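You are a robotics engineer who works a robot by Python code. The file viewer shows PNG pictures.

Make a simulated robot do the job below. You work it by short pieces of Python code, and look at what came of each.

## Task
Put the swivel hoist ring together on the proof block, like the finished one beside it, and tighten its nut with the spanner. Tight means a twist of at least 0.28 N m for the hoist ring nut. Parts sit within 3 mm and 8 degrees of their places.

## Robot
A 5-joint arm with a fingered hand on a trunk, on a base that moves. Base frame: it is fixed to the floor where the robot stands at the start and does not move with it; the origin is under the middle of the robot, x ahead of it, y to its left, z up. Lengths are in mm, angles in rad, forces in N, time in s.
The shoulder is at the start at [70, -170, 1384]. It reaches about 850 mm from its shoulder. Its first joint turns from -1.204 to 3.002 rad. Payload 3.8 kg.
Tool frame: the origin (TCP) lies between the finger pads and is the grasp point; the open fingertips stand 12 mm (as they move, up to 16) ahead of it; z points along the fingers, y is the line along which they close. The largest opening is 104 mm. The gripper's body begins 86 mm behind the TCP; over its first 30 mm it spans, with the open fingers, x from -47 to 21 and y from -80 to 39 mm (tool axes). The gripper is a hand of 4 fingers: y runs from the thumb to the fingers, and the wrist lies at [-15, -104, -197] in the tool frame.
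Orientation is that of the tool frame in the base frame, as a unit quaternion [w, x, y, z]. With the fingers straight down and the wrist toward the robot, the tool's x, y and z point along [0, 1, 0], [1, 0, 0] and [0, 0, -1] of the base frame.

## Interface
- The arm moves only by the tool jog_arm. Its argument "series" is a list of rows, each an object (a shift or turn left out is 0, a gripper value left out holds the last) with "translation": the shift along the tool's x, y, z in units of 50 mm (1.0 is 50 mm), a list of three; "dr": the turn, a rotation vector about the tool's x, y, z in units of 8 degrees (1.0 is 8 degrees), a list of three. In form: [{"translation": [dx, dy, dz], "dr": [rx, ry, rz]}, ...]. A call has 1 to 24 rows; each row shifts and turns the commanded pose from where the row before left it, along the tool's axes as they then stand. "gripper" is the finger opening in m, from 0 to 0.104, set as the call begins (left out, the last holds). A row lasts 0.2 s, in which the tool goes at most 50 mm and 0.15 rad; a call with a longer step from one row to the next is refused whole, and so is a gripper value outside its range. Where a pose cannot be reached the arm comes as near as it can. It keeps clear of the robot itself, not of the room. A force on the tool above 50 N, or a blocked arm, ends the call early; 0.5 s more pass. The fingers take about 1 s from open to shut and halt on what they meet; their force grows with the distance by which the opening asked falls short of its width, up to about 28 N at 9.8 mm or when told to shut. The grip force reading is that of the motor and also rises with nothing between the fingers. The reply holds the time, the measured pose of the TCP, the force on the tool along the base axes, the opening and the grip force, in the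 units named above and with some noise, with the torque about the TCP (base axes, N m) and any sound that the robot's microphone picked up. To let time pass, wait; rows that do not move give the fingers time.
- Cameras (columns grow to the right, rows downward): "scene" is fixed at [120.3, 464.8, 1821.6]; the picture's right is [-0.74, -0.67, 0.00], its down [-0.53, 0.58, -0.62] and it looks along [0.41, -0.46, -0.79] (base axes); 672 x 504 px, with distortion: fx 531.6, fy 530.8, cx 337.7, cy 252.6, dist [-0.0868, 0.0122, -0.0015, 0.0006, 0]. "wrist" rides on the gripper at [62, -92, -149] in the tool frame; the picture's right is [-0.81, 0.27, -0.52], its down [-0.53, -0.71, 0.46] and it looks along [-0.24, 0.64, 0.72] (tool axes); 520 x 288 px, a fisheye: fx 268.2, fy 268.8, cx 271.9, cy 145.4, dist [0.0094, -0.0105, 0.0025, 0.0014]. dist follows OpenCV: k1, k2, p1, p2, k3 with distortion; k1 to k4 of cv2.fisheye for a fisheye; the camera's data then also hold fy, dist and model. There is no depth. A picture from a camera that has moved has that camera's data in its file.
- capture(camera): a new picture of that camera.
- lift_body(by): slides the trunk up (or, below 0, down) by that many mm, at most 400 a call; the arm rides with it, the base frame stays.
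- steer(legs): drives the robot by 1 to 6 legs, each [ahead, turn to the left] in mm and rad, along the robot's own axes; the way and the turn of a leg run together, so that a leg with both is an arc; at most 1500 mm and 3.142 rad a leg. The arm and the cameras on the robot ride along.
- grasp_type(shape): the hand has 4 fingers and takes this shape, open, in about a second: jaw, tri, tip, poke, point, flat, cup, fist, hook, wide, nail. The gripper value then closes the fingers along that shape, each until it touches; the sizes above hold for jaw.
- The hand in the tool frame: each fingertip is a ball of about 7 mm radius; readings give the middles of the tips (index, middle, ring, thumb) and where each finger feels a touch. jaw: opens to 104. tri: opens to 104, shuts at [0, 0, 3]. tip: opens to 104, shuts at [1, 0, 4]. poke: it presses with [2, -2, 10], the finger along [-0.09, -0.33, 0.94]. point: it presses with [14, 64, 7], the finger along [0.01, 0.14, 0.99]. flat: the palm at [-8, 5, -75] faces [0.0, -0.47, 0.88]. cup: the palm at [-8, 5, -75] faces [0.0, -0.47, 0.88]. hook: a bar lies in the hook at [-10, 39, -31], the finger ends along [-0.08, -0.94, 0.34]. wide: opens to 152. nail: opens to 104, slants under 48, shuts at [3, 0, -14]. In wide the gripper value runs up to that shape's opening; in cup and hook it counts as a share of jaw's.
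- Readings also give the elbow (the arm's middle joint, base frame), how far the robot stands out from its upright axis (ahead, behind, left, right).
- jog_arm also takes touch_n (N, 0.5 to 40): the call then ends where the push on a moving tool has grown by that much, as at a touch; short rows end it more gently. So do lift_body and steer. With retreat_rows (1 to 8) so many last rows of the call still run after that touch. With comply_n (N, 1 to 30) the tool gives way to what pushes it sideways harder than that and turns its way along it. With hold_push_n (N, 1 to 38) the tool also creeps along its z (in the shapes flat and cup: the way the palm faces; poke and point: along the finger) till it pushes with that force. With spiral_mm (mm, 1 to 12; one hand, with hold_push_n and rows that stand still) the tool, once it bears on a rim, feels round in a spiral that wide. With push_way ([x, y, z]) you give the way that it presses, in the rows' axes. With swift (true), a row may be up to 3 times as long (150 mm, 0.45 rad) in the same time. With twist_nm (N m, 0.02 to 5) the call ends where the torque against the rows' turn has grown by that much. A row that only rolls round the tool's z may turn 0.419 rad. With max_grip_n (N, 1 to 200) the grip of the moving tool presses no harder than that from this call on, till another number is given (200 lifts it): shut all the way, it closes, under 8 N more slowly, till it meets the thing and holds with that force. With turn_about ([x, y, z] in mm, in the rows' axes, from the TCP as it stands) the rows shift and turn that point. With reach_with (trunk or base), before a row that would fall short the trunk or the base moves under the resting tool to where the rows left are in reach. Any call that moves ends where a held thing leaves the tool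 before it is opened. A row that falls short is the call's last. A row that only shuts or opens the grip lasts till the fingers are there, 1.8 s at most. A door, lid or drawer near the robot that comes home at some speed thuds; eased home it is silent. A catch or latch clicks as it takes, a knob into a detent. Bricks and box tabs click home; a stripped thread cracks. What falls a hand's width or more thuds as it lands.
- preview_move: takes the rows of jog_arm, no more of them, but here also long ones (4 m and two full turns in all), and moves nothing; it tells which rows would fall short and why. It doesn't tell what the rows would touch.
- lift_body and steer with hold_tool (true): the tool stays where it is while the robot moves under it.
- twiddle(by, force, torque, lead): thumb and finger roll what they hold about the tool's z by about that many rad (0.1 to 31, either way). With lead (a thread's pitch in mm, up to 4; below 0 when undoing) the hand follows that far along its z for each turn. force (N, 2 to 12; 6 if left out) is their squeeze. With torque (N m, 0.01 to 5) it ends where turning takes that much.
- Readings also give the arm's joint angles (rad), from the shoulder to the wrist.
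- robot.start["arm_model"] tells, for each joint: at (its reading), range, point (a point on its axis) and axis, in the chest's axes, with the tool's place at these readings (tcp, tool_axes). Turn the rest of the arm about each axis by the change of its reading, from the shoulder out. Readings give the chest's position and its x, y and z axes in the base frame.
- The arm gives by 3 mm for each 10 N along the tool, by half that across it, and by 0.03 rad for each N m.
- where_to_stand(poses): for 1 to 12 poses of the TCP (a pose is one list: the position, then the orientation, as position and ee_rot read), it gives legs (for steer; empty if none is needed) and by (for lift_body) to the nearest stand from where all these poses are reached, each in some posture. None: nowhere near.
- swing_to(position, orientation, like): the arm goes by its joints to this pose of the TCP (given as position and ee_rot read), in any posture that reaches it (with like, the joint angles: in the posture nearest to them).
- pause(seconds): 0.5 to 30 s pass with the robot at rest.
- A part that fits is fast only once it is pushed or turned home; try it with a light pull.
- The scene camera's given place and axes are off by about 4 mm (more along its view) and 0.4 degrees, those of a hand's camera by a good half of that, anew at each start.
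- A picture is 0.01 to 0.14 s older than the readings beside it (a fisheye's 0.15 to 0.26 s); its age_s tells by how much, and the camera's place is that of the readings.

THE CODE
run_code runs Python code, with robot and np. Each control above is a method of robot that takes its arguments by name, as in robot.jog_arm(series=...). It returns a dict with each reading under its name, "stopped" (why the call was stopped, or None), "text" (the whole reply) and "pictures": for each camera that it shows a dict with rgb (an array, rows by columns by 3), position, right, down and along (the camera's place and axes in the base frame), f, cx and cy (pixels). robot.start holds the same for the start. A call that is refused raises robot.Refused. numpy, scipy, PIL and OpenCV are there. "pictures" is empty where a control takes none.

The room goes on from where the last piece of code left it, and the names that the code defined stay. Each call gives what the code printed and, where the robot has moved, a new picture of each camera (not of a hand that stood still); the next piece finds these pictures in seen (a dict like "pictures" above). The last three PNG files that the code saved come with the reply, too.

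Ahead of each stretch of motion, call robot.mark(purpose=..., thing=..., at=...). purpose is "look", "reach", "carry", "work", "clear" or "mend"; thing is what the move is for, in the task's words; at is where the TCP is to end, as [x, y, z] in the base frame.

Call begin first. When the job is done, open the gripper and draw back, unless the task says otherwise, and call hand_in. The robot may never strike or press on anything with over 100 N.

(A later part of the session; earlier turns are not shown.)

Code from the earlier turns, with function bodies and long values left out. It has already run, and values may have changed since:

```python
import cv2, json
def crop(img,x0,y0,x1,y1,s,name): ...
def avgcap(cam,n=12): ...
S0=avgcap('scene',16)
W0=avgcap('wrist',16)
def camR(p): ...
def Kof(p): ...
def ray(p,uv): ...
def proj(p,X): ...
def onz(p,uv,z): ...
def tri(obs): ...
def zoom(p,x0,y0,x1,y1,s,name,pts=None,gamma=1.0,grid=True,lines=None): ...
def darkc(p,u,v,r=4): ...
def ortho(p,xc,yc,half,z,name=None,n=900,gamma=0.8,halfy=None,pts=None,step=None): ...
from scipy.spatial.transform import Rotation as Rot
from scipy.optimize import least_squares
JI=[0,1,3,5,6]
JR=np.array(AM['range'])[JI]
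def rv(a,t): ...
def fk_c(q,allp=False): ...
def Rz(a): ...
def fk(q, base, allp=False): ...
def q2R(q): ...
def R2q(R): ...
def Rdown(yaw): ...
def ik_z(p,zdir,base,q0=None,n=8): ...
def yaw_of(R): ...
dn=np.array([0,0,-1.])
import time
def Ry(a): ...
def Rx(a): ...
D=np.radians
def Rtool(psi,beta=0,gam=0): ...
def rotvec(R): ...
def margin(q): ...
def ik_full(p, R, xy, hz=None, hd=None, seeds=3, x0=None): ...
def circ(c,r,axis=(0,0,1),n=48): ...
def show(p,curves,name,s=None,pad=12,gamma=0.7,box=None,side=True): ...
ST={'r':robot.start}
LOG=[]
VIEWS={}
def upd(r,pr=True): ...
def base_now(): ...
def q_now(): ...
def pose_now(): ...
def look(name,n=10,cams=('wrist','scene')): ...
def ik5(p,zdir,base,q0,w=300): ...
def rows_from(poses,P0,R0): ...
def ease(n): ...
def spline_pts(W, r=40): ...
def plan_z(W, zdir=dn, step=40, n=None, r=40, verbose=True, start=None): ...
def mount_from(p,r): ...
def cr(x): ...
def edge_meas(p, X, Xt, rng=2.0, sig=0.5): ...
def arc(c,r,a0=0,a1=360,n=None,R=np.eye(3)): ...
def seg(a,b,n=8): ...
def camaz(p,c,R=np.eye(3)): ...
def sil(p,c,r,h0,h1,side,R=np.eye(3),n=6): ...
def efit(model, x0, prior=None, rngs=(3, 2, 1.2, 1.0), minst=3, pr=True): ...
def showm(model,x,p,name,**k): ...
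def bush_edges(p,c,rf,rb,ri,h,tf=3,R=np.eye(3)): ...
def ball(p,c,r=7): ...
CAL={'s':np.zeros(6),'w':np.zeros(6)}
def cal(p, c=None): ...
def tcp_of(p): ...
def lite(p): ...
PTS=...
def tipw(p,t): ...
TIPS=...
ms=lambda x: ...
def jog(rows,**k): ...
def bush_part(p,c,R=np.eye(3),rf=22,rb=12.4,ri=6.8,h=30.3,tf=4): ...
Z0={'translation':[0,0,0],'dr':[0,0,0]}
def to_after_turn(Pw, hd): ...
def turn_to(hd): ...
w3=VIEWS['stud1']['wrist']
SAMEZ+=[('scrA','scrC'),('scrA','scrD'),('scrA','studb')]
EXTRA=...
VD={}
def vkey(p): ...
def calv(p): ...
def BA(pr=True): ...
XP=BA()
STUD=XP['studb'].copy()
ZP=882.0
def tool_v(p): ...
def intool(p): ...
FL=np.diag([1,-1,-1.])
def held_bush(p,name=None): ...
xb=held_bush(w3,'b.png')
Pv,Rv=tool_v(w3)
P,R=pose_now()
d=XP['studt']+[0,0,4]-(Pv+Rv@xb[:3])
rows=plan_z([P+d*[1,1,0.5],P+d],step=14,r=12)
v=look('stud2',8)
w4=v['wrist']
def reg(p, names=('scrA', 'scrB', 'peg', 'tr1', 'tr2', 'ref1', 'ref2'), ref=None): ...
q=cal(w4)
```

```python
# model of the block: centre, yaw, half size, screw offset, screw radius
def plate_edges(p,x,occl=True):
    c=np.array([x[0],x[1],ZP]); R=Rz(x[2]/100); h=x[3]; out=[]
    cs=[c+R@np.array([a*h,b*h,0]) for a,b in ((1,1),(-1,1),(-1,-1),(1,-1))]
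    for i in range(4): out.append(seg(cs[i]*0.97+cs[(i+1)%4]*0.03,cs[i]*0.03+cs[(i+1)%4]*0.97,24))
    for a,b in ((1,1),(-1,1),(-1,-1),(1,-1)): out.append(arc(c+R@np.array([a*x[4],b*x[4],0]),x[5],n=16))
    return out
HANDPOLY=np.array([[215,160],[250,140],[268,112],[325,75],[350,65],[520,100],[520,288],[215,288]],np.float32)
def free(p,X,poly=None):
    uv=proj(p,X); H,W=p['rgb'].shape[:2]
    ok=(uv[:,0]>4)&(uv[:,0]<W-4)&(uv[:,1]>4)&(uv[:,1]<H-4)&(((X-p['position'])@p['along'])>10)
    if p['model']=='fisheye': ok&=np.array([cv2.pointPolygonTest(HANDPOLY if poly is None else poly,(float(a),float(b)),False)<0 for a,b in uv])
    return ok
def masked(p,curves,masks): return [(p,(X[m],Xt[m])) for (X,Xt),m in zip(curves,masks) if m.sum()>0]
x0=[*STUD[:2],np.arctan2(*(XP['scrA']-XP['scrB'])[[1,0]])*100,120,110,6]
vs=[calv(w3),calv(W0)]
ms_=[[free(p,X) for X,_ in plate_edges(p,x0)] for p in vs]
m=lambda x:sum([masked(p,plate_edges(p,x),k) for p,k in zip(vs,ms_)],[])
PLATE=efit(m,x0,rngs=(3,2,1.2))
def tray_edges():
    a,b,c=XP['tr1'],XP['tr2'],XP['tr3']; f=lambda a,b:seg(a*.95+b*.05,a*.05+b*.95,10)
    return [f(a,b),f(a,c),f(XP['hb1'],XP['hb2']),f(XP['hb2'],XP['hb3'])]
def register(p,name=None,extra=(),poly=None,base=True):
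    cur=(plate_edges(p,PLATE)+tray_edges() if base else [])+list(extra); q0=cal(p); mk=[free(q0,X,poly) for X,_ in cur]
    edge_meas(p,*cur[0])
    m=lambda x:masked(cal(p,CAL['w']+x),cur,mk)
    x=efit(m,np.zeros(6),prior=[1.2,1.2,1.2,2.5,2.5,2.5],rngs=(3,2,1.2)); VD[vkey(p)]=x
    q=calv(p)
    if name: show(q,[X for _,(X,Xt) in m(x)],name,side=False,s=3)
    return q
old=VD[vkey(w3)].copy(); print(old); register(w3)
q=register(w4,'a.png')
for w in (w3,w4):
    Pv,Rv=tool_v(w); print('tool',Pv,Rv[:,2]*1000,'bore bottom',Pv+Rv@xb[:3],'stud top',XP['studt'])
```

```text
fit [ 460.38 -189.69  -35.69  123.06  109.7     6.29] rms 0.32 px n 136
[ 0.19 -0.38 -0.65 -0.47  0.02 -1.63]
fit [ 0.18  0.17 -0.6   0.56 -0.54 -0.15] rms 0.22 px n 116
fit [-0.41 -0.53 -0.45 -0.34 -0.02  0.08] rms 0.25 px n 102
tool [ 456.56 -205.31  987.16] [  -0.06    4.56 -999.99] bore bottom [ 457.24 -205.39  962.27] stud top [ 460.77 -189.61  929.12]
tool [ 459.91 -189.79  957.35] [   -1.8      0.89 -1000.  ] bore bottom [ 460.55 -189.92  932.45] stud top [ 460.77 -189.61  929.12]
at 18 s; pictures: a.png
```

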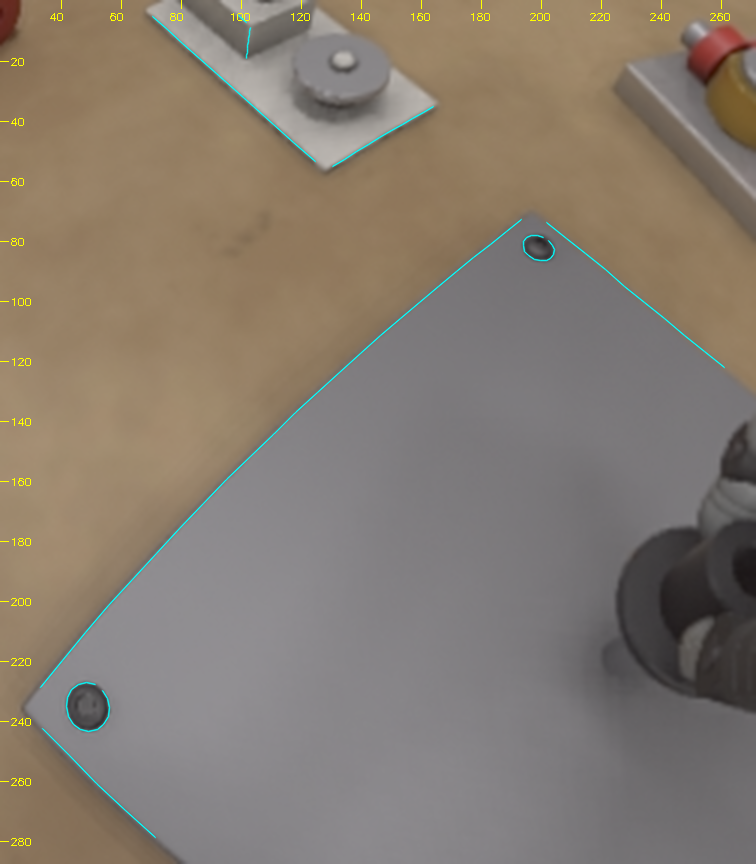

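```python
P,R=pose_now()
rows=plan_z([P+[0.2,0.2,-53]],step=8)
jog(rows,touch_n=6)
```

```text
rows 9 max step 7.7 mm 0.002 rad ik err 0.00 end q [-0.28 -0.06  2.14 -1.22 -0.09] yaw -13.1
t 21.0 P [ 459.8 -190.5  904. ] yaw -13.1 z [ 0. -0. -1.] F [ 1.5 -2.5  0.6] T [ 0.01 -0.02 -0.03] w 17.3 gf 17.9 stop None
   q [-0.28 -0.06  2.14 -1.21 -0.1 ] chest [ 125.7   50.1 1383.2] hd -16.5 tips [[9.0, 14.9, 4.4], [-9.1, 15.1, 3.3], [-25.2, -5.0, -65.0], [0.4, -17.3, 3.0]]
   >> touch: [[7.5, 11.1, 3.8], [-6.3, 11.5, 3.7], -, [-0.2, -12.3, 2.6]]
   >> joints allow a turn about the tool's z of: [0.0, 0.0]
at 21 s; pictures: scene, wrist
```

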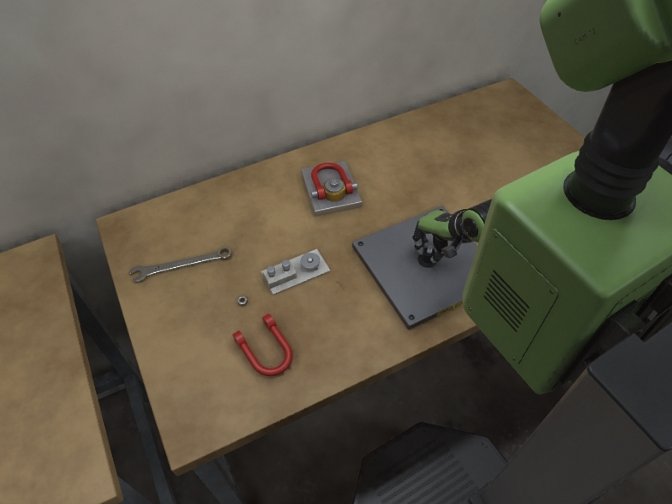

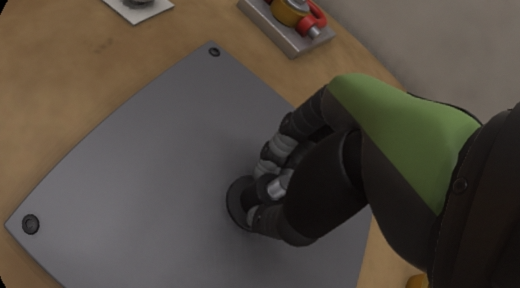

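```python
def trow(x=0,y=0,z=0): return {'translation':[x/50,y/50,z/50],'dr':[0,0,0]}
jog([trow(z=1.5)]*3+[Z0,Z0],touch_n=5)
v=look('bush_down',8); w5=v['wrist']; q=register(w5,'a.png'); Pv,Rv=tool_v(w5); xb2=held_bush(w5,'b.png'); print(Pv,Pv+Rv@xb2[:3])
```

```text
t 22.2 P [ 460.7 -189.9  904. ] yaw -12.9 z [ 0.01 -0.   -1.  ] F [ 1.4 -0.7  1. ] T [0.01 0.   0.03] w 17.3 gf 17.5 stop stopped in row 4: the force on the tool changed by as much as was asked; the commanded pose now lies on the row's line, as far along as the tool got
   q [-0.28 -0.06  2.14 -1.2  -0.1 ] chest [ 125.4   50.4 1383.2] hd -16.5 tips [[9.0, 14.9, 4.4], [-9.1, 15.1, 3.3], [-25.2, -5.0, -65.0], [0.4, -17.3, 3.0]]
   >> touch: [[7.3, 11.5, 3.7], [-6.3, 11.6, 4.2], -, [-0.2, -12.9, 3.7]]
   >> joints allow a turn about the tool's z of: [0.0, 0.0]
   >> stopped in row 4: the force on the tool changed by as much as was asked; the commanded pose now lies on the row's line, as far along as the tool got
fit [ 0.27 -0.64 -0.24  0.22 -0.03  0.1 ] rms 0.30 px n 87
fit [-0.23  1.06 24.89  0.24 -2.13] rms 0.32 px n 67
[ 460.42 -189.68  904.13] [ 461.56 -190.25  879.25]
at 22 s; pictures: scene, wrist, a.png, b.png
```

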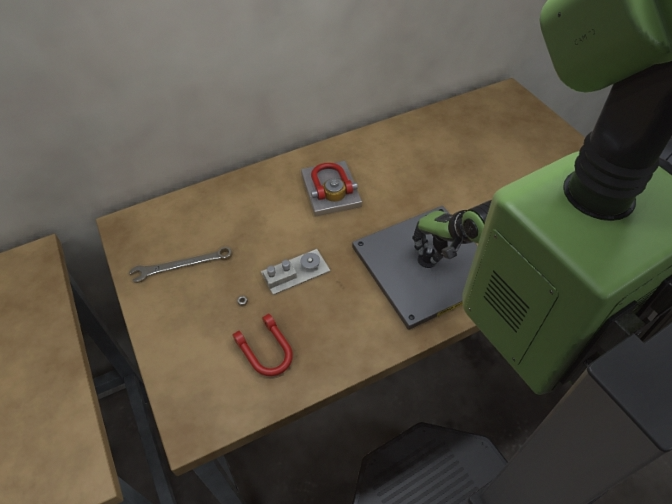

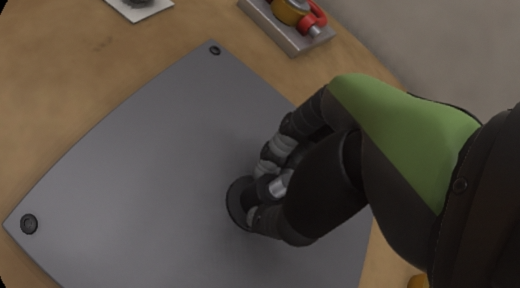

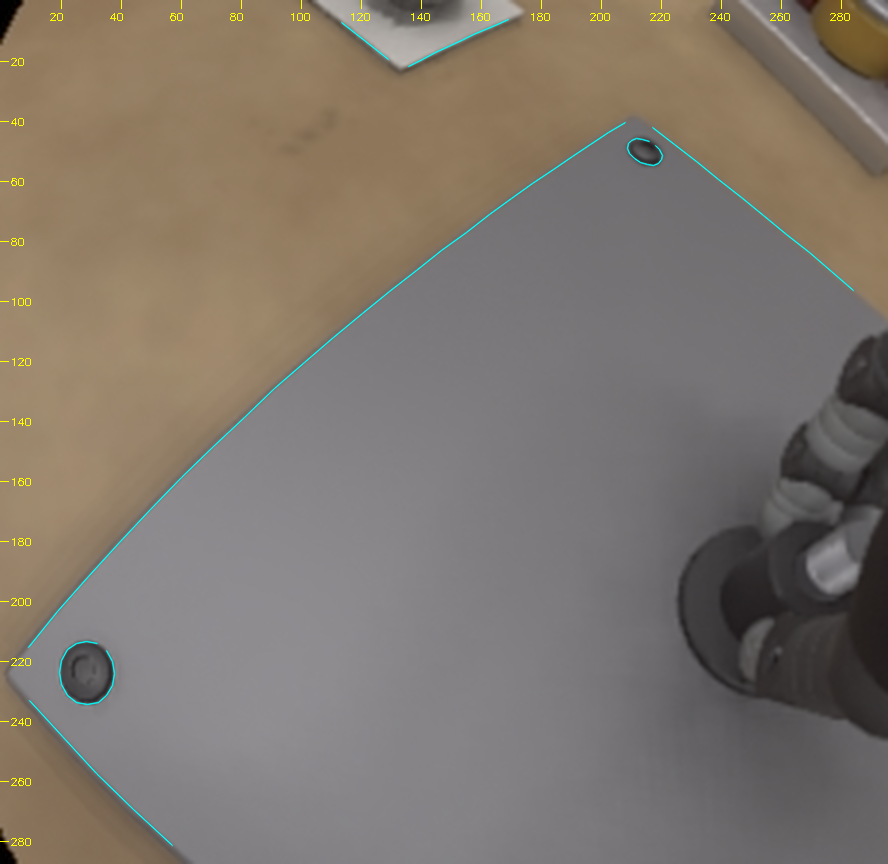

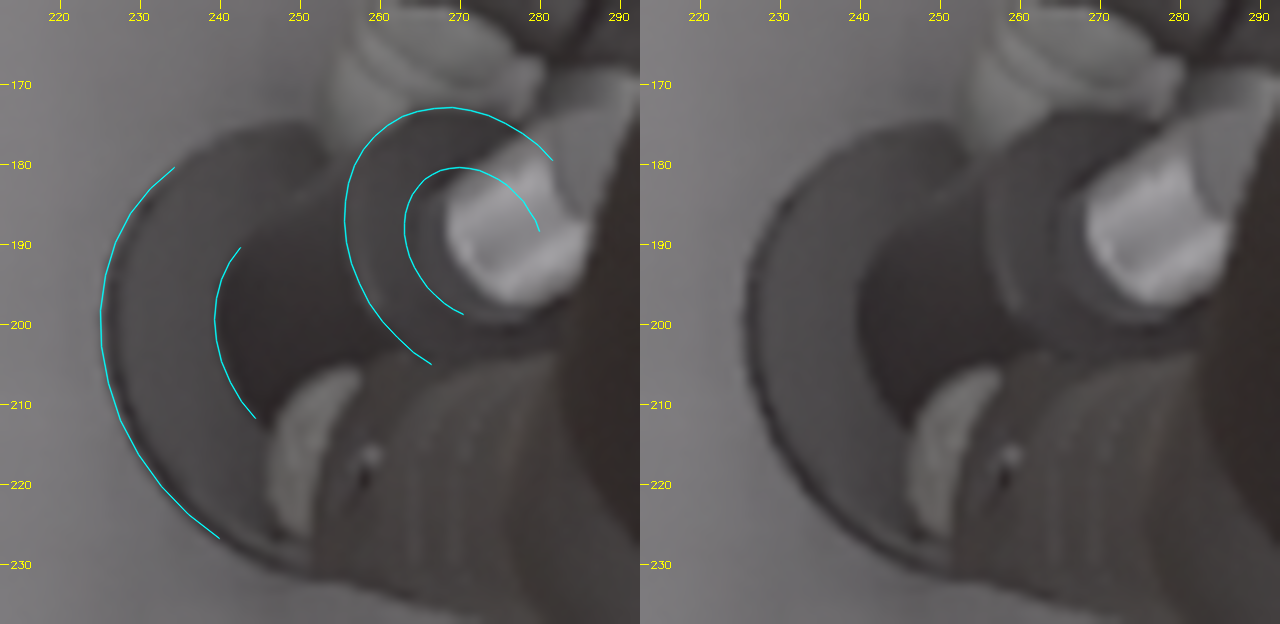

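```python
def ik_d(p,dt,dw,base,q0,gp=np.array([1,0,4.])):
    # put tool point gp at p, tool direction dt along dw
    def f(q):
        P,R=fk(q,base); return np.r_[P+R@gp-p,300*(R@dt-dw)]
    r=least_squares(f,np.clip(q0,JR[:,0]+1e-4,JR[:,1]-1e-4),bounds=(JR[:,0],JR[:,1]),max_nfev=50)
    sv=np.linalg.svd(r.jac,compute_uv=False)
    return r.x,float(np.abs(r.fun).max()),sv[-1]
def dtool(al): return np.array([np.sin(D(al)),0,np.cos(D(al))])
def uvec(a): return np.array([np.cos(D(a)),np.sin(D(a)),0])
C0=np.array([460.8,-189.6,897.])
def scan_insert(uy,al,xy,hds=range(-50,61,5),hzs=(1230,1280,1330,1384,1430,1475),gmax=14):
    out=[]; dw=uvec(uy); p=C0-65*dw; sg=np.sign(al)
    for hd in hds:
        for hz in hzs:
            b=(xy[0],xy[1],D(hd),hz)
            for q0 in ([0,0.2,2.0,-1.2,0.7*sg*-1],[-0.5,1.2,1.8,-0.5,1.0]):
                q,e,sv=ik_d(p,dtool(al),dw,b,np.array(q0))
                if e>0.3 or margin(q)<0.06: continue
                P,R,J=fk(q,b,True); g=np.degrees(np.arcsin(R[2,1]))
                if abs(g)<gmax and R[2,2]<0: out.append((hd,hz,round(g),round(sv),round(margin(q),2),int(J[2][2]),q.round(2).tolist())); break
    return out
t=time.time()
for uy in (30,50,70,90,110):
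    for al,u_ in ((55,uy),(-55,uy-180)):
        o=scan_insert(u_,al,(125,50),hds=range(-45,50,7),hzs=(1280,1330,1384,1430,1475))
        o.sort(key=lambda x:-min(x[3]/100,1)*min(x[4]/0.2,1)+abs(x[2])/60)
        print(u_,al,len(o)); [print('    ',x) for x in o[:3]]
print(time.time()-t)
```

```text
30 55 12
     (-17, 1384, -5, 102, 0.35, 1090, [-0.59, 0.2, 2.16, -0.79, 1.16])
     (-17, 1430, -5, 102, 0.52, 1130, [-0.56, 0.16, 1.99, -0.64, 1.13])
     (-17, 1475, -5, 99, 0.54, 1168, [-0.52, 0.14, 1.81, -0.5, 1.1])
-150 -55 2
     (46, 1475, 1, 139, 0.07, 1188, [-0.36, 0.52, 1.59, -1.94, 1.65])
     (39, 1475, -7, 136, 0.09, 1178, [-0.26, 0.49, 1.58, -1.92, 1.47])
50 55 11
     (-3, 1430, 0, 107, 0.43, 1192, [-0.72, 0.55, 1.91, -0.33, 1.41])
     (-3, 1475, 3, 97, 0.51, 1211, [-0.64, 0.44, 1.71, -0.17, 1.27])
     (4, 1475, -6, 109, 0.42, 1242, [-0.73, 0.56, 1.74, -0.24, 1.55])
-130 -55 2
     (46, 1475, -11, 140, 0.22, 1199, [-0.48, 0.52, 1.76, -1.79, 1.36])
     (46, 1430, -7, 141, 0.08, 1168, [-0.52, 0.58, 1.93, -1.93, 1.41])
70 55 7
     (11, 1475, 2, 78, 0.38, 1266, [-0.77, 0.69, 1.54, 0.14, 1.46])
     (18, 1475, -9, 86, 0.26, 1301, [-0.89, 0.79, 1.55, 0.09, 1.73])
     (11, 1430, -7, 76, 0.24, 1279, [-0.91, 0.91, 1.75, -0.03, 1.74])
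-110 -55 0
90 55 4
     (25, 1475, 1, 55, 0.28, 1300, [-0.87, 0.81, 1.3, 0.49, 1.51])
     (18, 1430, -1, 54, 0.22, 1292, [-0.93, 0.98, 1.54, 0.34, 1.6])
     (32, 1475, -10, 66, 0.17, 1327, [-0.98, 0.86, 1.3, 0.45, 1.72])
-90 -55 0
110 55 3
     (46, 1475, -4, 33, 0.2, 1309, [-0.96, 0.77, 0.92, 0.9, 1.5])
     (32, 1430, -3, 35, 0.13, 1311, [-1.02, 1.02, 1.29, 0.68, 1.55])
     (39, 1475, 12, 11, 0.37, 1272, [-0.78, 0.71, 0.79, 1.09, 1.28])
-70 -55 3
     (-10, 1430, 14, 76, 0.15, 1146, [-0.63, -0.25, 1.93, -0.25, -0.93])
     (-17, 1475, 6, 99, 0.08, 1180, [-0.52, -0.32, 1.76, -0.3, -1.12])
     (-10, 1384, 11, 90, 0.08, 1111, [-0.66, -0.32, 2.13, -0.44, -1.02])
19.774953603744507
at 22 s; pictures: none, as the robot has not moved
```

```python
pS=cal(S0); pW=calv(W0)
bc=onz(pS,(510.0,209.3),884)[0]; h1=tri([(pS,(514.7,219.9)),(pW,(386.3,269.7))]); print(bc,h1)
def body_edges(p,x,full=True):
    c=np.array([x[0],x[1],x[2]]); az=camaz(p,c); H=x[3]
    return [(p,arc(c+[0,0,H],x[5])),(p,arc(c+[0,0,H],x[4])),(p,arc(c,x[4],az-80,az+80))]
m=lambda x:body_edges(pS,[x[0],x[1],861,x[2],x[3],x[4]])
xB=efit(m,[bc[0],bc[1],23,28,12.7],prior=[9,9,3,3,3],rngs=(1.5,1,1)); 
print('hole dir',np.degrees(np.arctan2(*(xB[:2]-h1[0][:2])[::-1])),np.linalg.norm(xB[:2]-h1[0][:2]))
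ortho(pS,xB[0],xB[1],45,861+xB[2],'a.png',n=700,pts=[xB[:2]])
c=np.array([xB[0],xB[1],861.])
show(pW,[circ(c,xB[3]),circ(c+[0,0,xB[2]],xB[3]),circ(c+[0,0,xB[2]],xB[4])],'b.png',pad=8)
show(pS,[circ(c,xB[3]),circ(c+[0,0,xB[2]],xB[3]),circ(c+[0,0,xB[2]],xB[4])],'c.png',pad=5)
for hd in (-55,-45,-35,-25,-17):
    b=(125,50,D(hd),1383); s=ik_z(c+[0,0,16],dn,b,n=3); print(hd,[(x.round(2).tolist(),round(yaw_of(fk(x,b)[1]),1)) for x in s])
```

```text
[ 401.49 -445.55  884.  ] (array([ 377.66, -432.34,  874.58]), [0.113941496207682, 0.11394149620762467])
fit [ 401.63 -444.32   23.16   28.15   12.9 ] rms 0.26 px n 114
hole dir -26.55106297365113 26.796496117201315
-55 [([0.25, -0.17, 1.45, -1.08, -0.28], np.float64(-39.4))]
-45 [([0.17, -0.0, 1.58, -1.1, -0.0], np.float64(-44.9))]
-35 [([0.07, 0.19, 1.69, -1.13, 0.32], np.float64(-50.5))]
-25 [([-0.07, 0.39, 1.77, -1.17, 0.69], np.float64(-56.7))]
-17 [([-0.2, 0.56, 1.82, -1.22, 1.03], np.float64(-63.4))]
at 22 s; pictures: a.png, b.png, c.png
```

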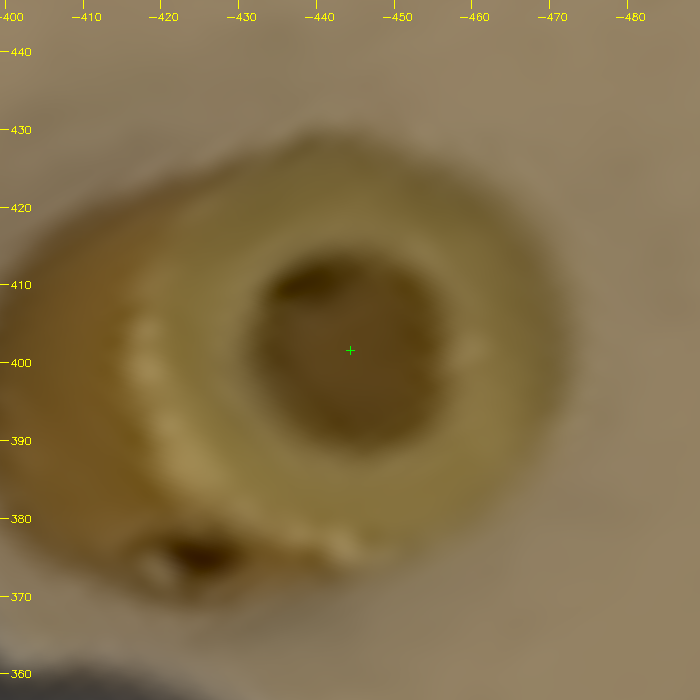

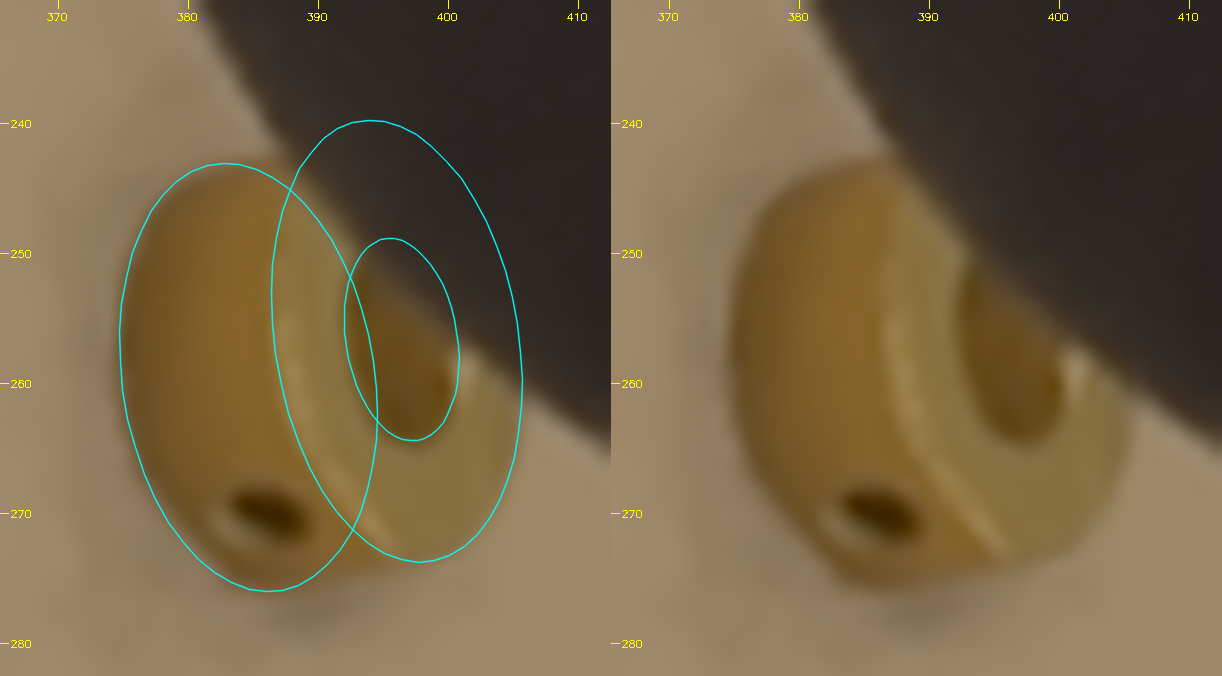

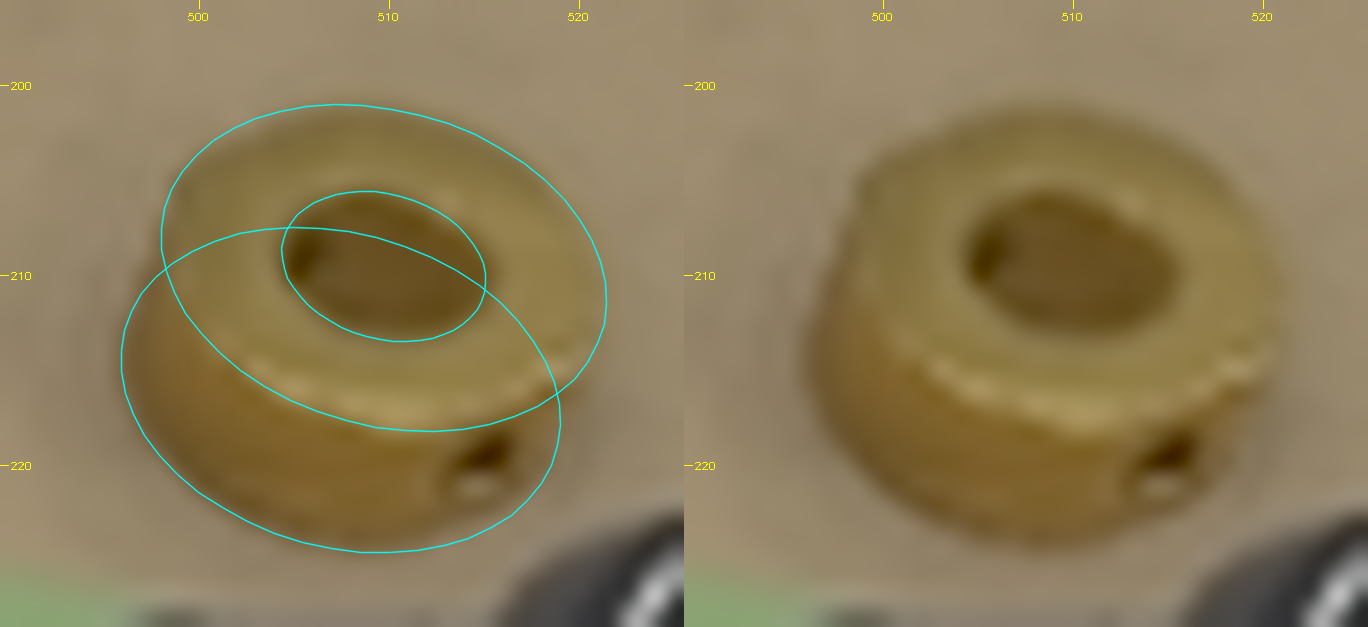

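```python
b=base_now(); BODY=np.array([xB[0],xB[1],861.])
for hz in (1330,1345,1360,1383,1420):
    bb=b.copy(); bb[3]=hz
    for z in (877,930,970):
        s=ik_z(np.r_[BODY[:2],z],dn,bb,q0=np.array([-.2,.56,1.8,-1.2,1.0])); print(hz,z,[(x.round(2).tolist(),round(yaw_of(fk(x,bb)[1]),1)) for x in s])
P,R=pose_now()
for psi in (-64,-68,-72,-76):
    rows=rows_from([(P+[0,0,50],R),(np.r_[BODY[:2],930],Rtool(psi)),(np.r_[BODY[:2],877],Rtool(psi))],P,R)
    print(psi,robot.preview_move(series=rows)['text'])
```

```text
1330 877 [([-0.15, 0.6, 1.97, -1.51, 1.2], np.float64(-74.4))]
1330 930 [([-0.05, 0.62, 2.06, -1.81, 1.3], np.float64(-85.5))]
1330 970 [([0.05, 0.63, 2.11, -2.01, 1.35], np.float64(-92.7))]
1345 877 [([-0.17, 0.59, 1.93, -1.43, 1.16], np.float64(-71.3))]
1345 930 [([-0.08, 0.62, 2.04, -1.72, 1.28], np.float64(-82.4))]
1345 970 [([0.01, 0.63, 2.1, -1.94, 1.34], np.float64(-90.3))]
1360 877 [([-0.19, 0.59, 1.89, -1.35, 1.12], np.float64(-68.4))]
1360 930 [([-0.11, 0.61, 2.01, -1.64, 1.25], np.float64(-79.2))]
1360 970 [([-0.03, 0.62, 2.08, -1.86, 1.32], np.float64(-87.5))]
1383 877 [([-0.21, 0.57, 1.82, -1.23, 1.06], np.float64(-64.2))]
1383 930 [([-0.15, 0.6, 1.97, -1.51, 1.2], np.float64(-74.4))]
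1383 970 [([-0.08, 0.62, 2.04, -1.74, 1.28], np.float64(-82.8))]
1420 877 [([-0.21, 0.53, 1.7, -1.05, 0.96], np.float64(-58.5))]
1420 930 [([-0.2, 0.58, 1.87, -1.31, 1.11], np.float64(-67.0))]
1420 970 [([-0.15, 0.6, 1.97, -1.53, 1.2], np.float64(-75.0))]
-64 would fall short: row 2, 3 (row 2: the arm can't take that pose from this posture; short by 89.0 mm and 0.297 rad; another posture of the arm reaches the last pose; with reach_with the robot looks for a place from which the rows are in reach)
fingertips at the last pose, as now bent (base frame): [[415.0, -454.0, 873.0], [399.0, -462.0, 873.0], [376.0, -451.0, 942.0], [393.0, -429.0, 874.0]]
-68 would fall short: row 2, 3 (row 2: the arm can't take that pose from this posture; short by 38.0 mm and 0.14 rad; no clear posture reaches the last pose from here; it does with the tool turned by [0.209, 0.489, 0.0] rad about the base axes; with reach_with the robot looks for a place from which the rows are in reach)
fingertips at the last pose, as now bent (base frame): [[415.0, -455.0, 873.0], [398.0, -462.0, 873.0], [376.0, -449.0, 942.0], [394.0, -428.0, 874.0]]
-72 would fall short: row 2, 3 (row 2: the arm can't take that pose from this posture; short by 185.0 mm and 0.75 rad; the last pose is in reach with the trunk moved by -50.0 mm; with reach_with the robot looks for a place from which the rows are in reach)
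fingertips at the last pose, as now bent (base frame): [[414.0, -456.0, 873.0], [397.0, -461.0, 873.0], [376.0, -447.0, 942.0], [396.0, -428.0, 874.0]]
-76 would fall short: row 2, 3 (row 2: the arm can't take that pose from this posture; short by 228.0 mm and 0.96 rad; no clear posture reaches the last pose from here; it does with the tool turned by [0.07, -0.262, 0.0] rad about the base axes; with reach_with the robot looks for a place from which the rows are in reach)
fingertips at the last pose, as now bent (base frame): [[413.0, -457.0, 873.0], [396.0, -461.0, 873.0], [375.0, -445.0, 942.0], [397.0, -428.0, 874.0]]
at 22 s; pictures: scene, wrist
```

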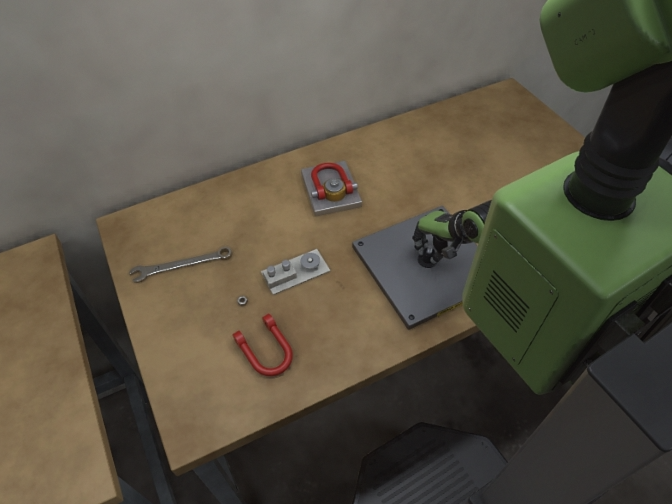

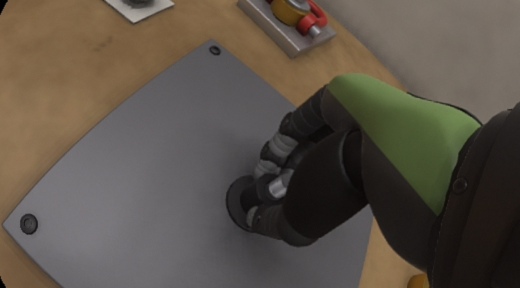

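```python
import re, ast
def prev_tips(rows):
    t=robot.preview_move(series=rows)['text']; return np.array(ast.literal_eval(re.search(r'\(base frame\): (\[\[.*\]\])',t).group(1)))
def cmd_pose():
    # the commanded pose from which the next rows start, from previews (nothing moves)
    tips=np.array(ST['r']['fingertips']); A=[];B=[]; rng=np.random.default_rng(3)
    for d in ([1,0,0],[-1,0,0],[0,1,0],[0,-1,0],[0,0,1],[0,0,-1]):
        t=np.array(d)*600+rng.uniform(-3,3,3)
        B.append(prev_tips([trow(*[float(x) for x in t])])); A.append(tips+t)
    A=np.vstack(A);B=np.vstack(B); a=A.mean(0); b=B.mean(0)
    u,_,vt=np.linalg.svd((B-b).T@(A-a)); R=u@vt
    return b-R@a,R
t=time.time(); Pc,Rc=cmd_pose(); P,R=pose_now(); print(time.time()-t,Pc,P,rotvec(Rc@R.T)*1000, yaw_of(Rc),yaw_of(R),Rc[:,2]*1000)
# how well the model fits the readings so far
for r in LOG:
    c=r['chest position']; a=r['chest axes'][0]; b=(c[0],c[1],np.arctan2(a[1],a[0]),c[2]); Pm,Rm=fk(np.array(r['joint angles'])[JI],b)
    print(Rz(-b[2])@(np.array(r['position'])-Pm), Rz(-b[2])@rotvec(q2R(r['ee_rot'])@Rm.T)*1000)
```

```text
3.2345926761627197 [ 460.47 -190.05  903.54] [ 460.7 -189.9  904. ] [-0.16  1.35 -1.55] -13.00145524159563 -12.912948929496961 [   5.51   -2.37 -999.98]
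[-1.19  0.06 -0.37] [ 0.61  0.48 -0.16]
[-2.27 -0.82  0.01] [ 0.95 -0.81 -0.97]
[-0.14 -1.2   0.56] [-2.3  -1.45  0.85]
[-0.9  -1.57 -0.52] [-1.37  1.58  0.13]
[0.42 0.95 2.  ] [ 1.28 -1.57  0.27]
[0.14 0.84 1.59] [ 0.71 -0.53  1.03]
[0.06 0.91 1.49] [ 0.71 -0.53  1.03]
[0.5  0.31 0.95] [-0.83 -2.65  1.26]
[ 0.04  0.33 -1.49] [1.15 0.23 0.83]
[ 0.2   0.37 -1.19] [ 1.15  0.23 -0.12]
[-0.8   0.07  0.58] [-1.81  1.54  1.81]
[-0.97  0.15  0.15] [-1.78  3.54  2.03]
[-0.13 -0.14  0.14] [ 1.62 -1.24 -2.52]
[0.79 0.43 0.8 ] [ 0.98 -1.11  2.17]
at 22 s; pictures: scene, wrist
```

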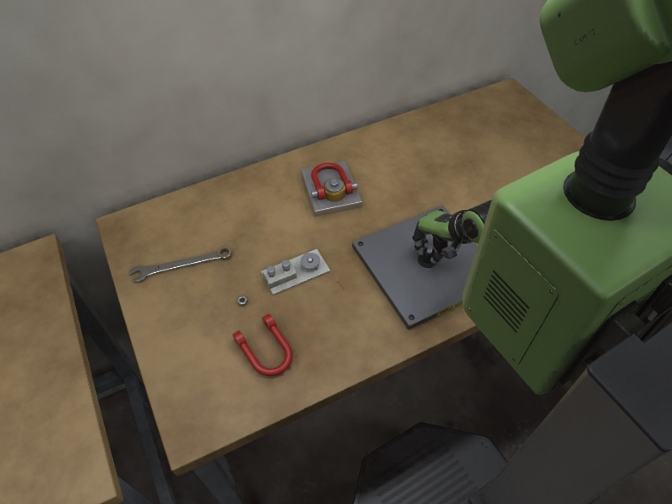

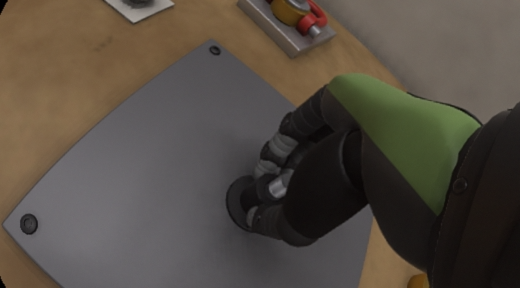

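```python
def plan(W,dt=(0,0,1),dw=dn,gp=(0,0,0),step=40,n=None,r=40,verbose=True,start=None,base=None,q0=None,nmax=24,prof=None):
    # tool point gp goes through W; tool direction dt turns to dw on the way; the turn about it follows the arm
    P0,R0=start or cmd_pose(); b=base_now() if base is None else base; dt=np.array(dt,float); gp=np.array(gp,float); dw=np.array(dw,float)
    A,s=spline_pts([P0+R0@gp]+list(W),r); L=s[-1]; d0=R0@dt
    ax=np.cross(d0,dw); an=np.arctan2(np.linalg.norm(ax),d0@dw); ax=ax/(np.linalg.norm(ax)+1e-12)
    n=n or min(nmax,max(2,int(np.ceil(L/step*1.35))))
    while True:
        poses=[];q=q_now() if q0 is None else q0;err=0;qs=[]
        for f in ease(n):
            P=np.array([np.interp(f*L,s,A[:,k]) for k in range(3)]); g=f if prof is None else prof(f)
            q,e,sv=ik_d(P,dt,rv(ax,an*g)@d0,b,q,gp); err=max(err,e); qs.append(q); poses.append(fk(q,b))
        rows=rows_from(poses,P0,R0)
        mt=max(np.linalg.norm(x['translation']) for x in rows)*50; mr=max(np.linalg.norm(x['dr']) for x in rows)*D(8)
        if (mt<=49 and mr<=0.14) or n>=nmax: break
        n+=1
    PL['poses']=poses; PL['qs']=qs
    if verbose: print('rows',n,'max step %.1f mm %.3f rad'%(mt,mr),'ik err %.2f'%err,'end q',q,'margin %.2f'%min(margin(x) for x in qs),'yaw %.1f'%yaw_of(poses[-1][1]))
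    return rows
PL={}
def go(rows,**k):
    t=robot.preview_move(series=rows)['text']
    if not t.startswith('every row'): print('NOT MOVED:',t); raise RuntimeError('preview')
    return jog(rows,**k)
robot.mark(purpose='clear',thing='bushing',at=[460.5,-190,955])
P,R=pose_now()
rows=plan([np.r_[P[:2],965],np.r_[BODY[:2]+[8,25],965],np.r_[BODY[:2],925]],step=36,r=22)
print([p[0].round(0).tolist() for p in PL['poses']])
jog([Z0],gripper=0.05)
robot.mark(purpose='reach',thing='swivel body',at=[float(BODY[0]),float(BODY[1]),877])
go(rows,gripper=0.078)
upd(robot.pause(seconds=0.5),False)
v=look('body_above',8); w6=v['wrist']; p=cal(w6)
show(p,[circ(BODY,28),circ(BODY+[0,0,23],28),circ(BODY+[0,0,23],12.9)],'a.png',pad=15)
```

```text
rows 17 max step 25.8 mm 0.132 rad ik err 0.00 end q [-0.16  0.6   1.95 -1.48  1.19] margin 0.20 yaw -73.3
[[460.0, -190.0, 909.0], [461.0, -190.0, 919.0], [461.0, -190.0, 935.0], [460.0, -192.0, 954.0], [456.0, -212.0, 965.0], [450.0, -237.0, 965.0], [445.0, -263.0, 965.0], [439.0, -288.0, 965.0], [433.0, -313.0, 965.0], [428.0, -338.0, 965.0], [422.0, -363.0, 965.0], [417.0, -388.0, 965.0], [411.0, -412.0, 962.0], [407.0, -428.0, 951.0], [404.0, -436.0, 938.0], [403.0, -441.0, 930.0], [402.0, -444.0, 925.0]]
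t 23.6 P [ 460.5 -189.8  903.7] yaw -13.1 z [ 0.   -0.01 -1.  ] F [ 0.1 -0.4 -0.7] T [-0.03 -0.03  0.  ] w 49.1 gf 0.1 stop None
   q [-0.28 -0.06  2.13 -1.2  -0.1 ] chest [ 125.4   50.5 1383.2] hd -16.5 tips [[9.6, 31.8, 3.9], [-9.1, 31.3, 4.0], [-25.7, -6.4, -55.3], [-0.3, -33.0, 2.6]]
   >> mean force: [0.19, -0.36, 0.75]
   >> joints allow a turn about the tool's z of: [0.0, 0.0]
t 27.4 P [ 400.5 -445.1  925.6] yaw -73.3 z [-0.  0. -1.] F [-0.3  0.6  0.3] T [-0.02 -0.03 -0.02] w 78.1 gf 0.1 stop None
   q [-0.16  0.6   1.95 -1.49  1.18] chest [ 125.3   50.3 1383.2] hd -16.5 tips [[9.4, 45.8, 4.0], [-8.5, 46.4, 3.6], [-25.7, -6.4, -55.3], [0.5, -47.2, 2.8]]
   >> joints allow a turn about the tool's z of: [0.0, 0.0]
at 28 s; pictures: scene, wrist, a.png
```

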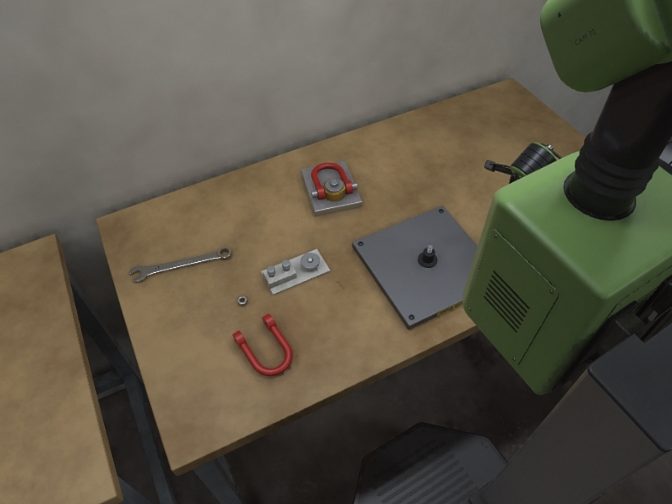

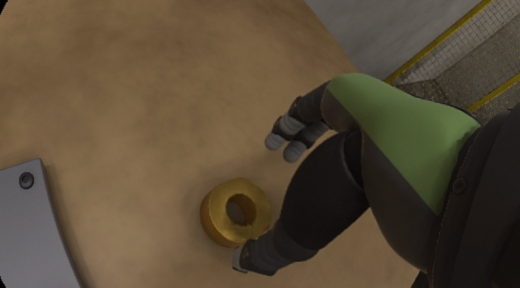

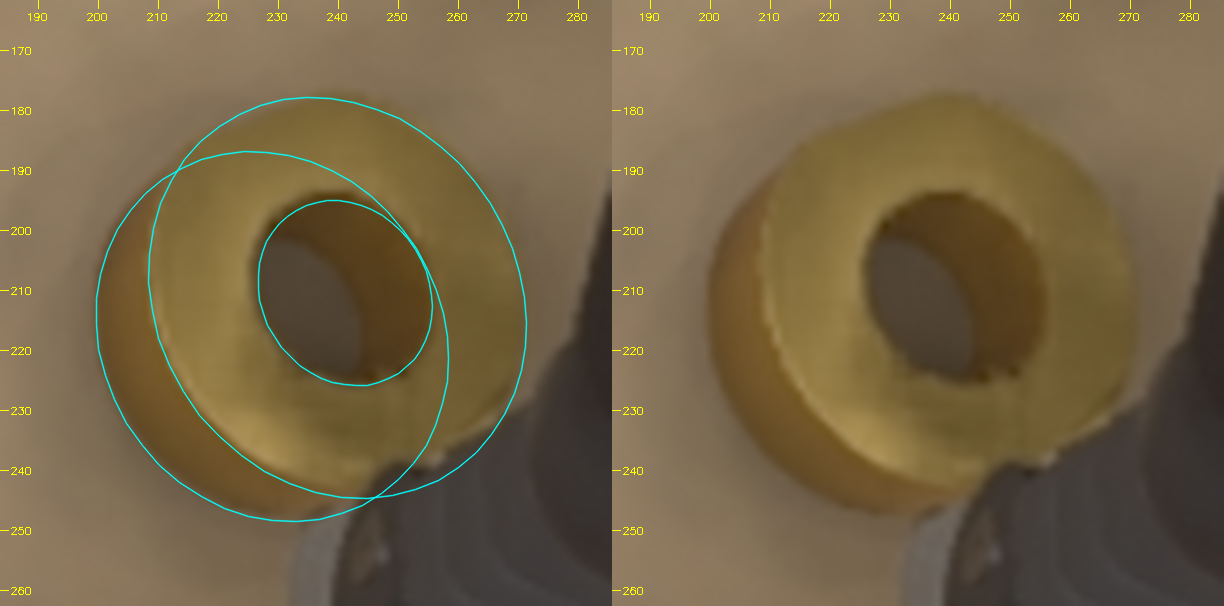

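```python
m=lambda x:[(p,arc(np.r_[x[:2],861+x[2]],x[3]))]+[(p,arc(np.r_[x[:2],861+x[2]],x[4],-26+35,-26+145)),(p,arc(np.r_[x[:2],861+x[2]],x[4],-26-145,-26-35)),(p,arc(np.r_[x[:2],861],x[4],40,120))]
x=efit(m,[*BODY[:2],23,13,27.5],prior=[5,5,2,2,2]); xB2=x
im=ortho(p,x[0],x[1],40,861+x[2],'a.png',n=800,pts=[x[:2]],gamma=0.6)
showm(m,x,p,'b.png')
```

```text
fit [ 402.33 -444.39   23.65   13.59   27.8 ] rms 0.31 px n 83
at 28 s; pictures: a.png, b.png
```

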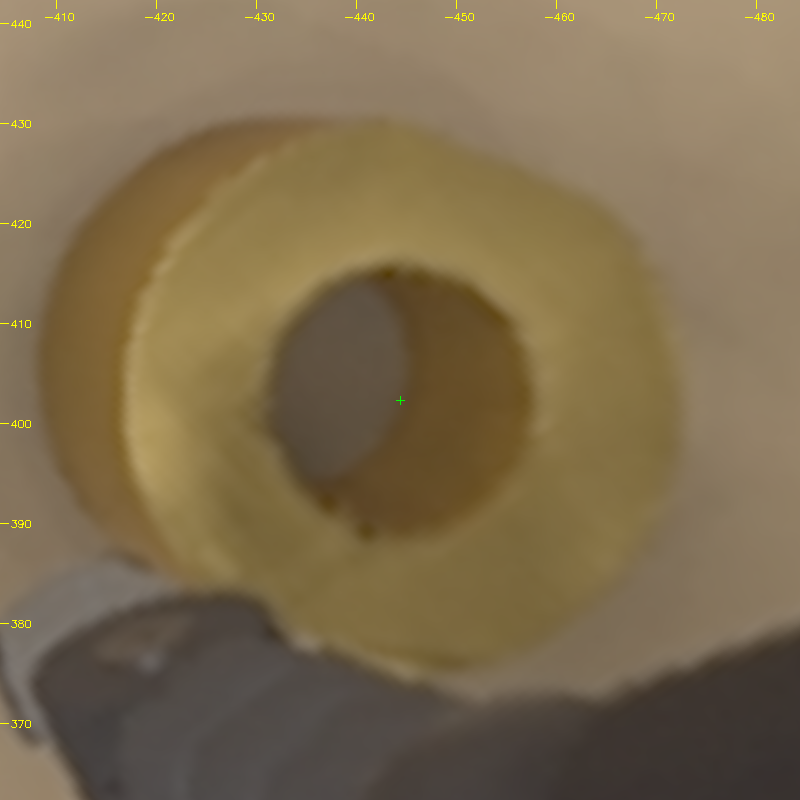

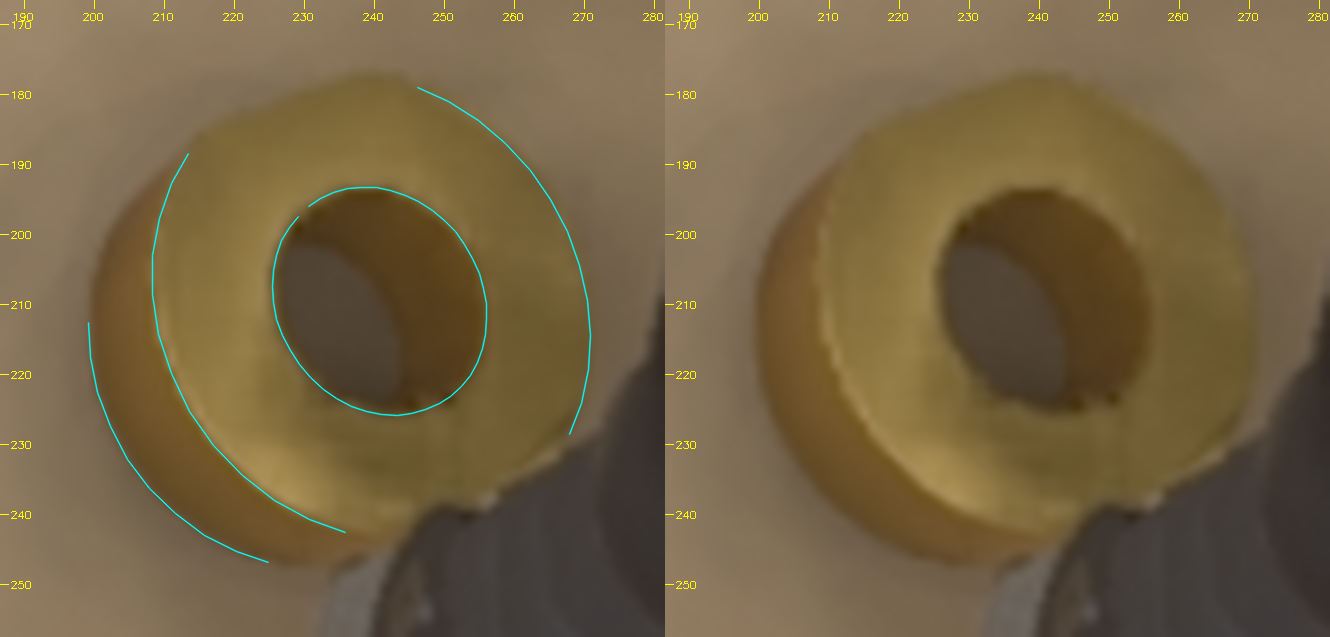

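```python
BODY=np.array([402.3,-444.4,861])
go(plan([BODY+[0,0,17.5]],step=18))
jog([Z0],gripper=0.0,max_grip_n=24)
v=look('body_grip',8); p=intool(v['wrist'])
show(p,[circ([0,0,17.5],27.8),circ([0,0,-6],27.8),circ([0,0,-6],13.4)],'a.png',pad=10,gamma=0.6)
```

```text
rows 4 max step 15.4 mm 0.053 rad ik err 0.00 end q [-0.2   0.57  1.83 -1.24  1.06] margin 0.57 yaw -64.3
t 29.2 P [ 402.5 -445.3  876.9] yaw -64.3 z [-0.  0. -1.] F [-0.3 -0.3  0.5] T [0.02 0.   0.02] w 78.1 gf 0.0 stop None
   q [-0.2   0.57  1.82 -1.24  1.06] chest [ 125.4   50.4 1383.2] hd -16.5 tips [[9.4, 45.8, 4.0], [-8.5, 46.4, 3.6], [-25.7, -6.4, -55.3], [0.5, -47.2, 2.8]]
   >> joints allow a turn about the tool's z of: [0.0, 0.0]
t 30.9 P [ 402.3 -445.3  877. ] yaw -64.3 z [-0.  0. -1.] F [ 0.7  0.4 -0.2] T [-0.01  0.    0.01] w 48.3 gf 23.4 stop None
   q [-0.2   0.57  1.82 -1.24  1.06] chest [ 125.3   50.5 1383.2] hd -16.5 tips [[8.5, 31.4, 4.6], [-9.0, 30.8, 3.7], [-25.2, -7.4, -56.6], [-0.7, -33.1, 3.2]]
   >> mean force: [0.1, -0.15, -0.08]
   >> touch: [[8.5, 25.2, 4.1], [-8.4, 26.6, 4.2], -, [0.6, -28.0, 3.6]]
   >> joints allow a turn about the tool's z of: [0.0, 0.0]
at 31 s; pictures: scene, wrist, a.png
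```

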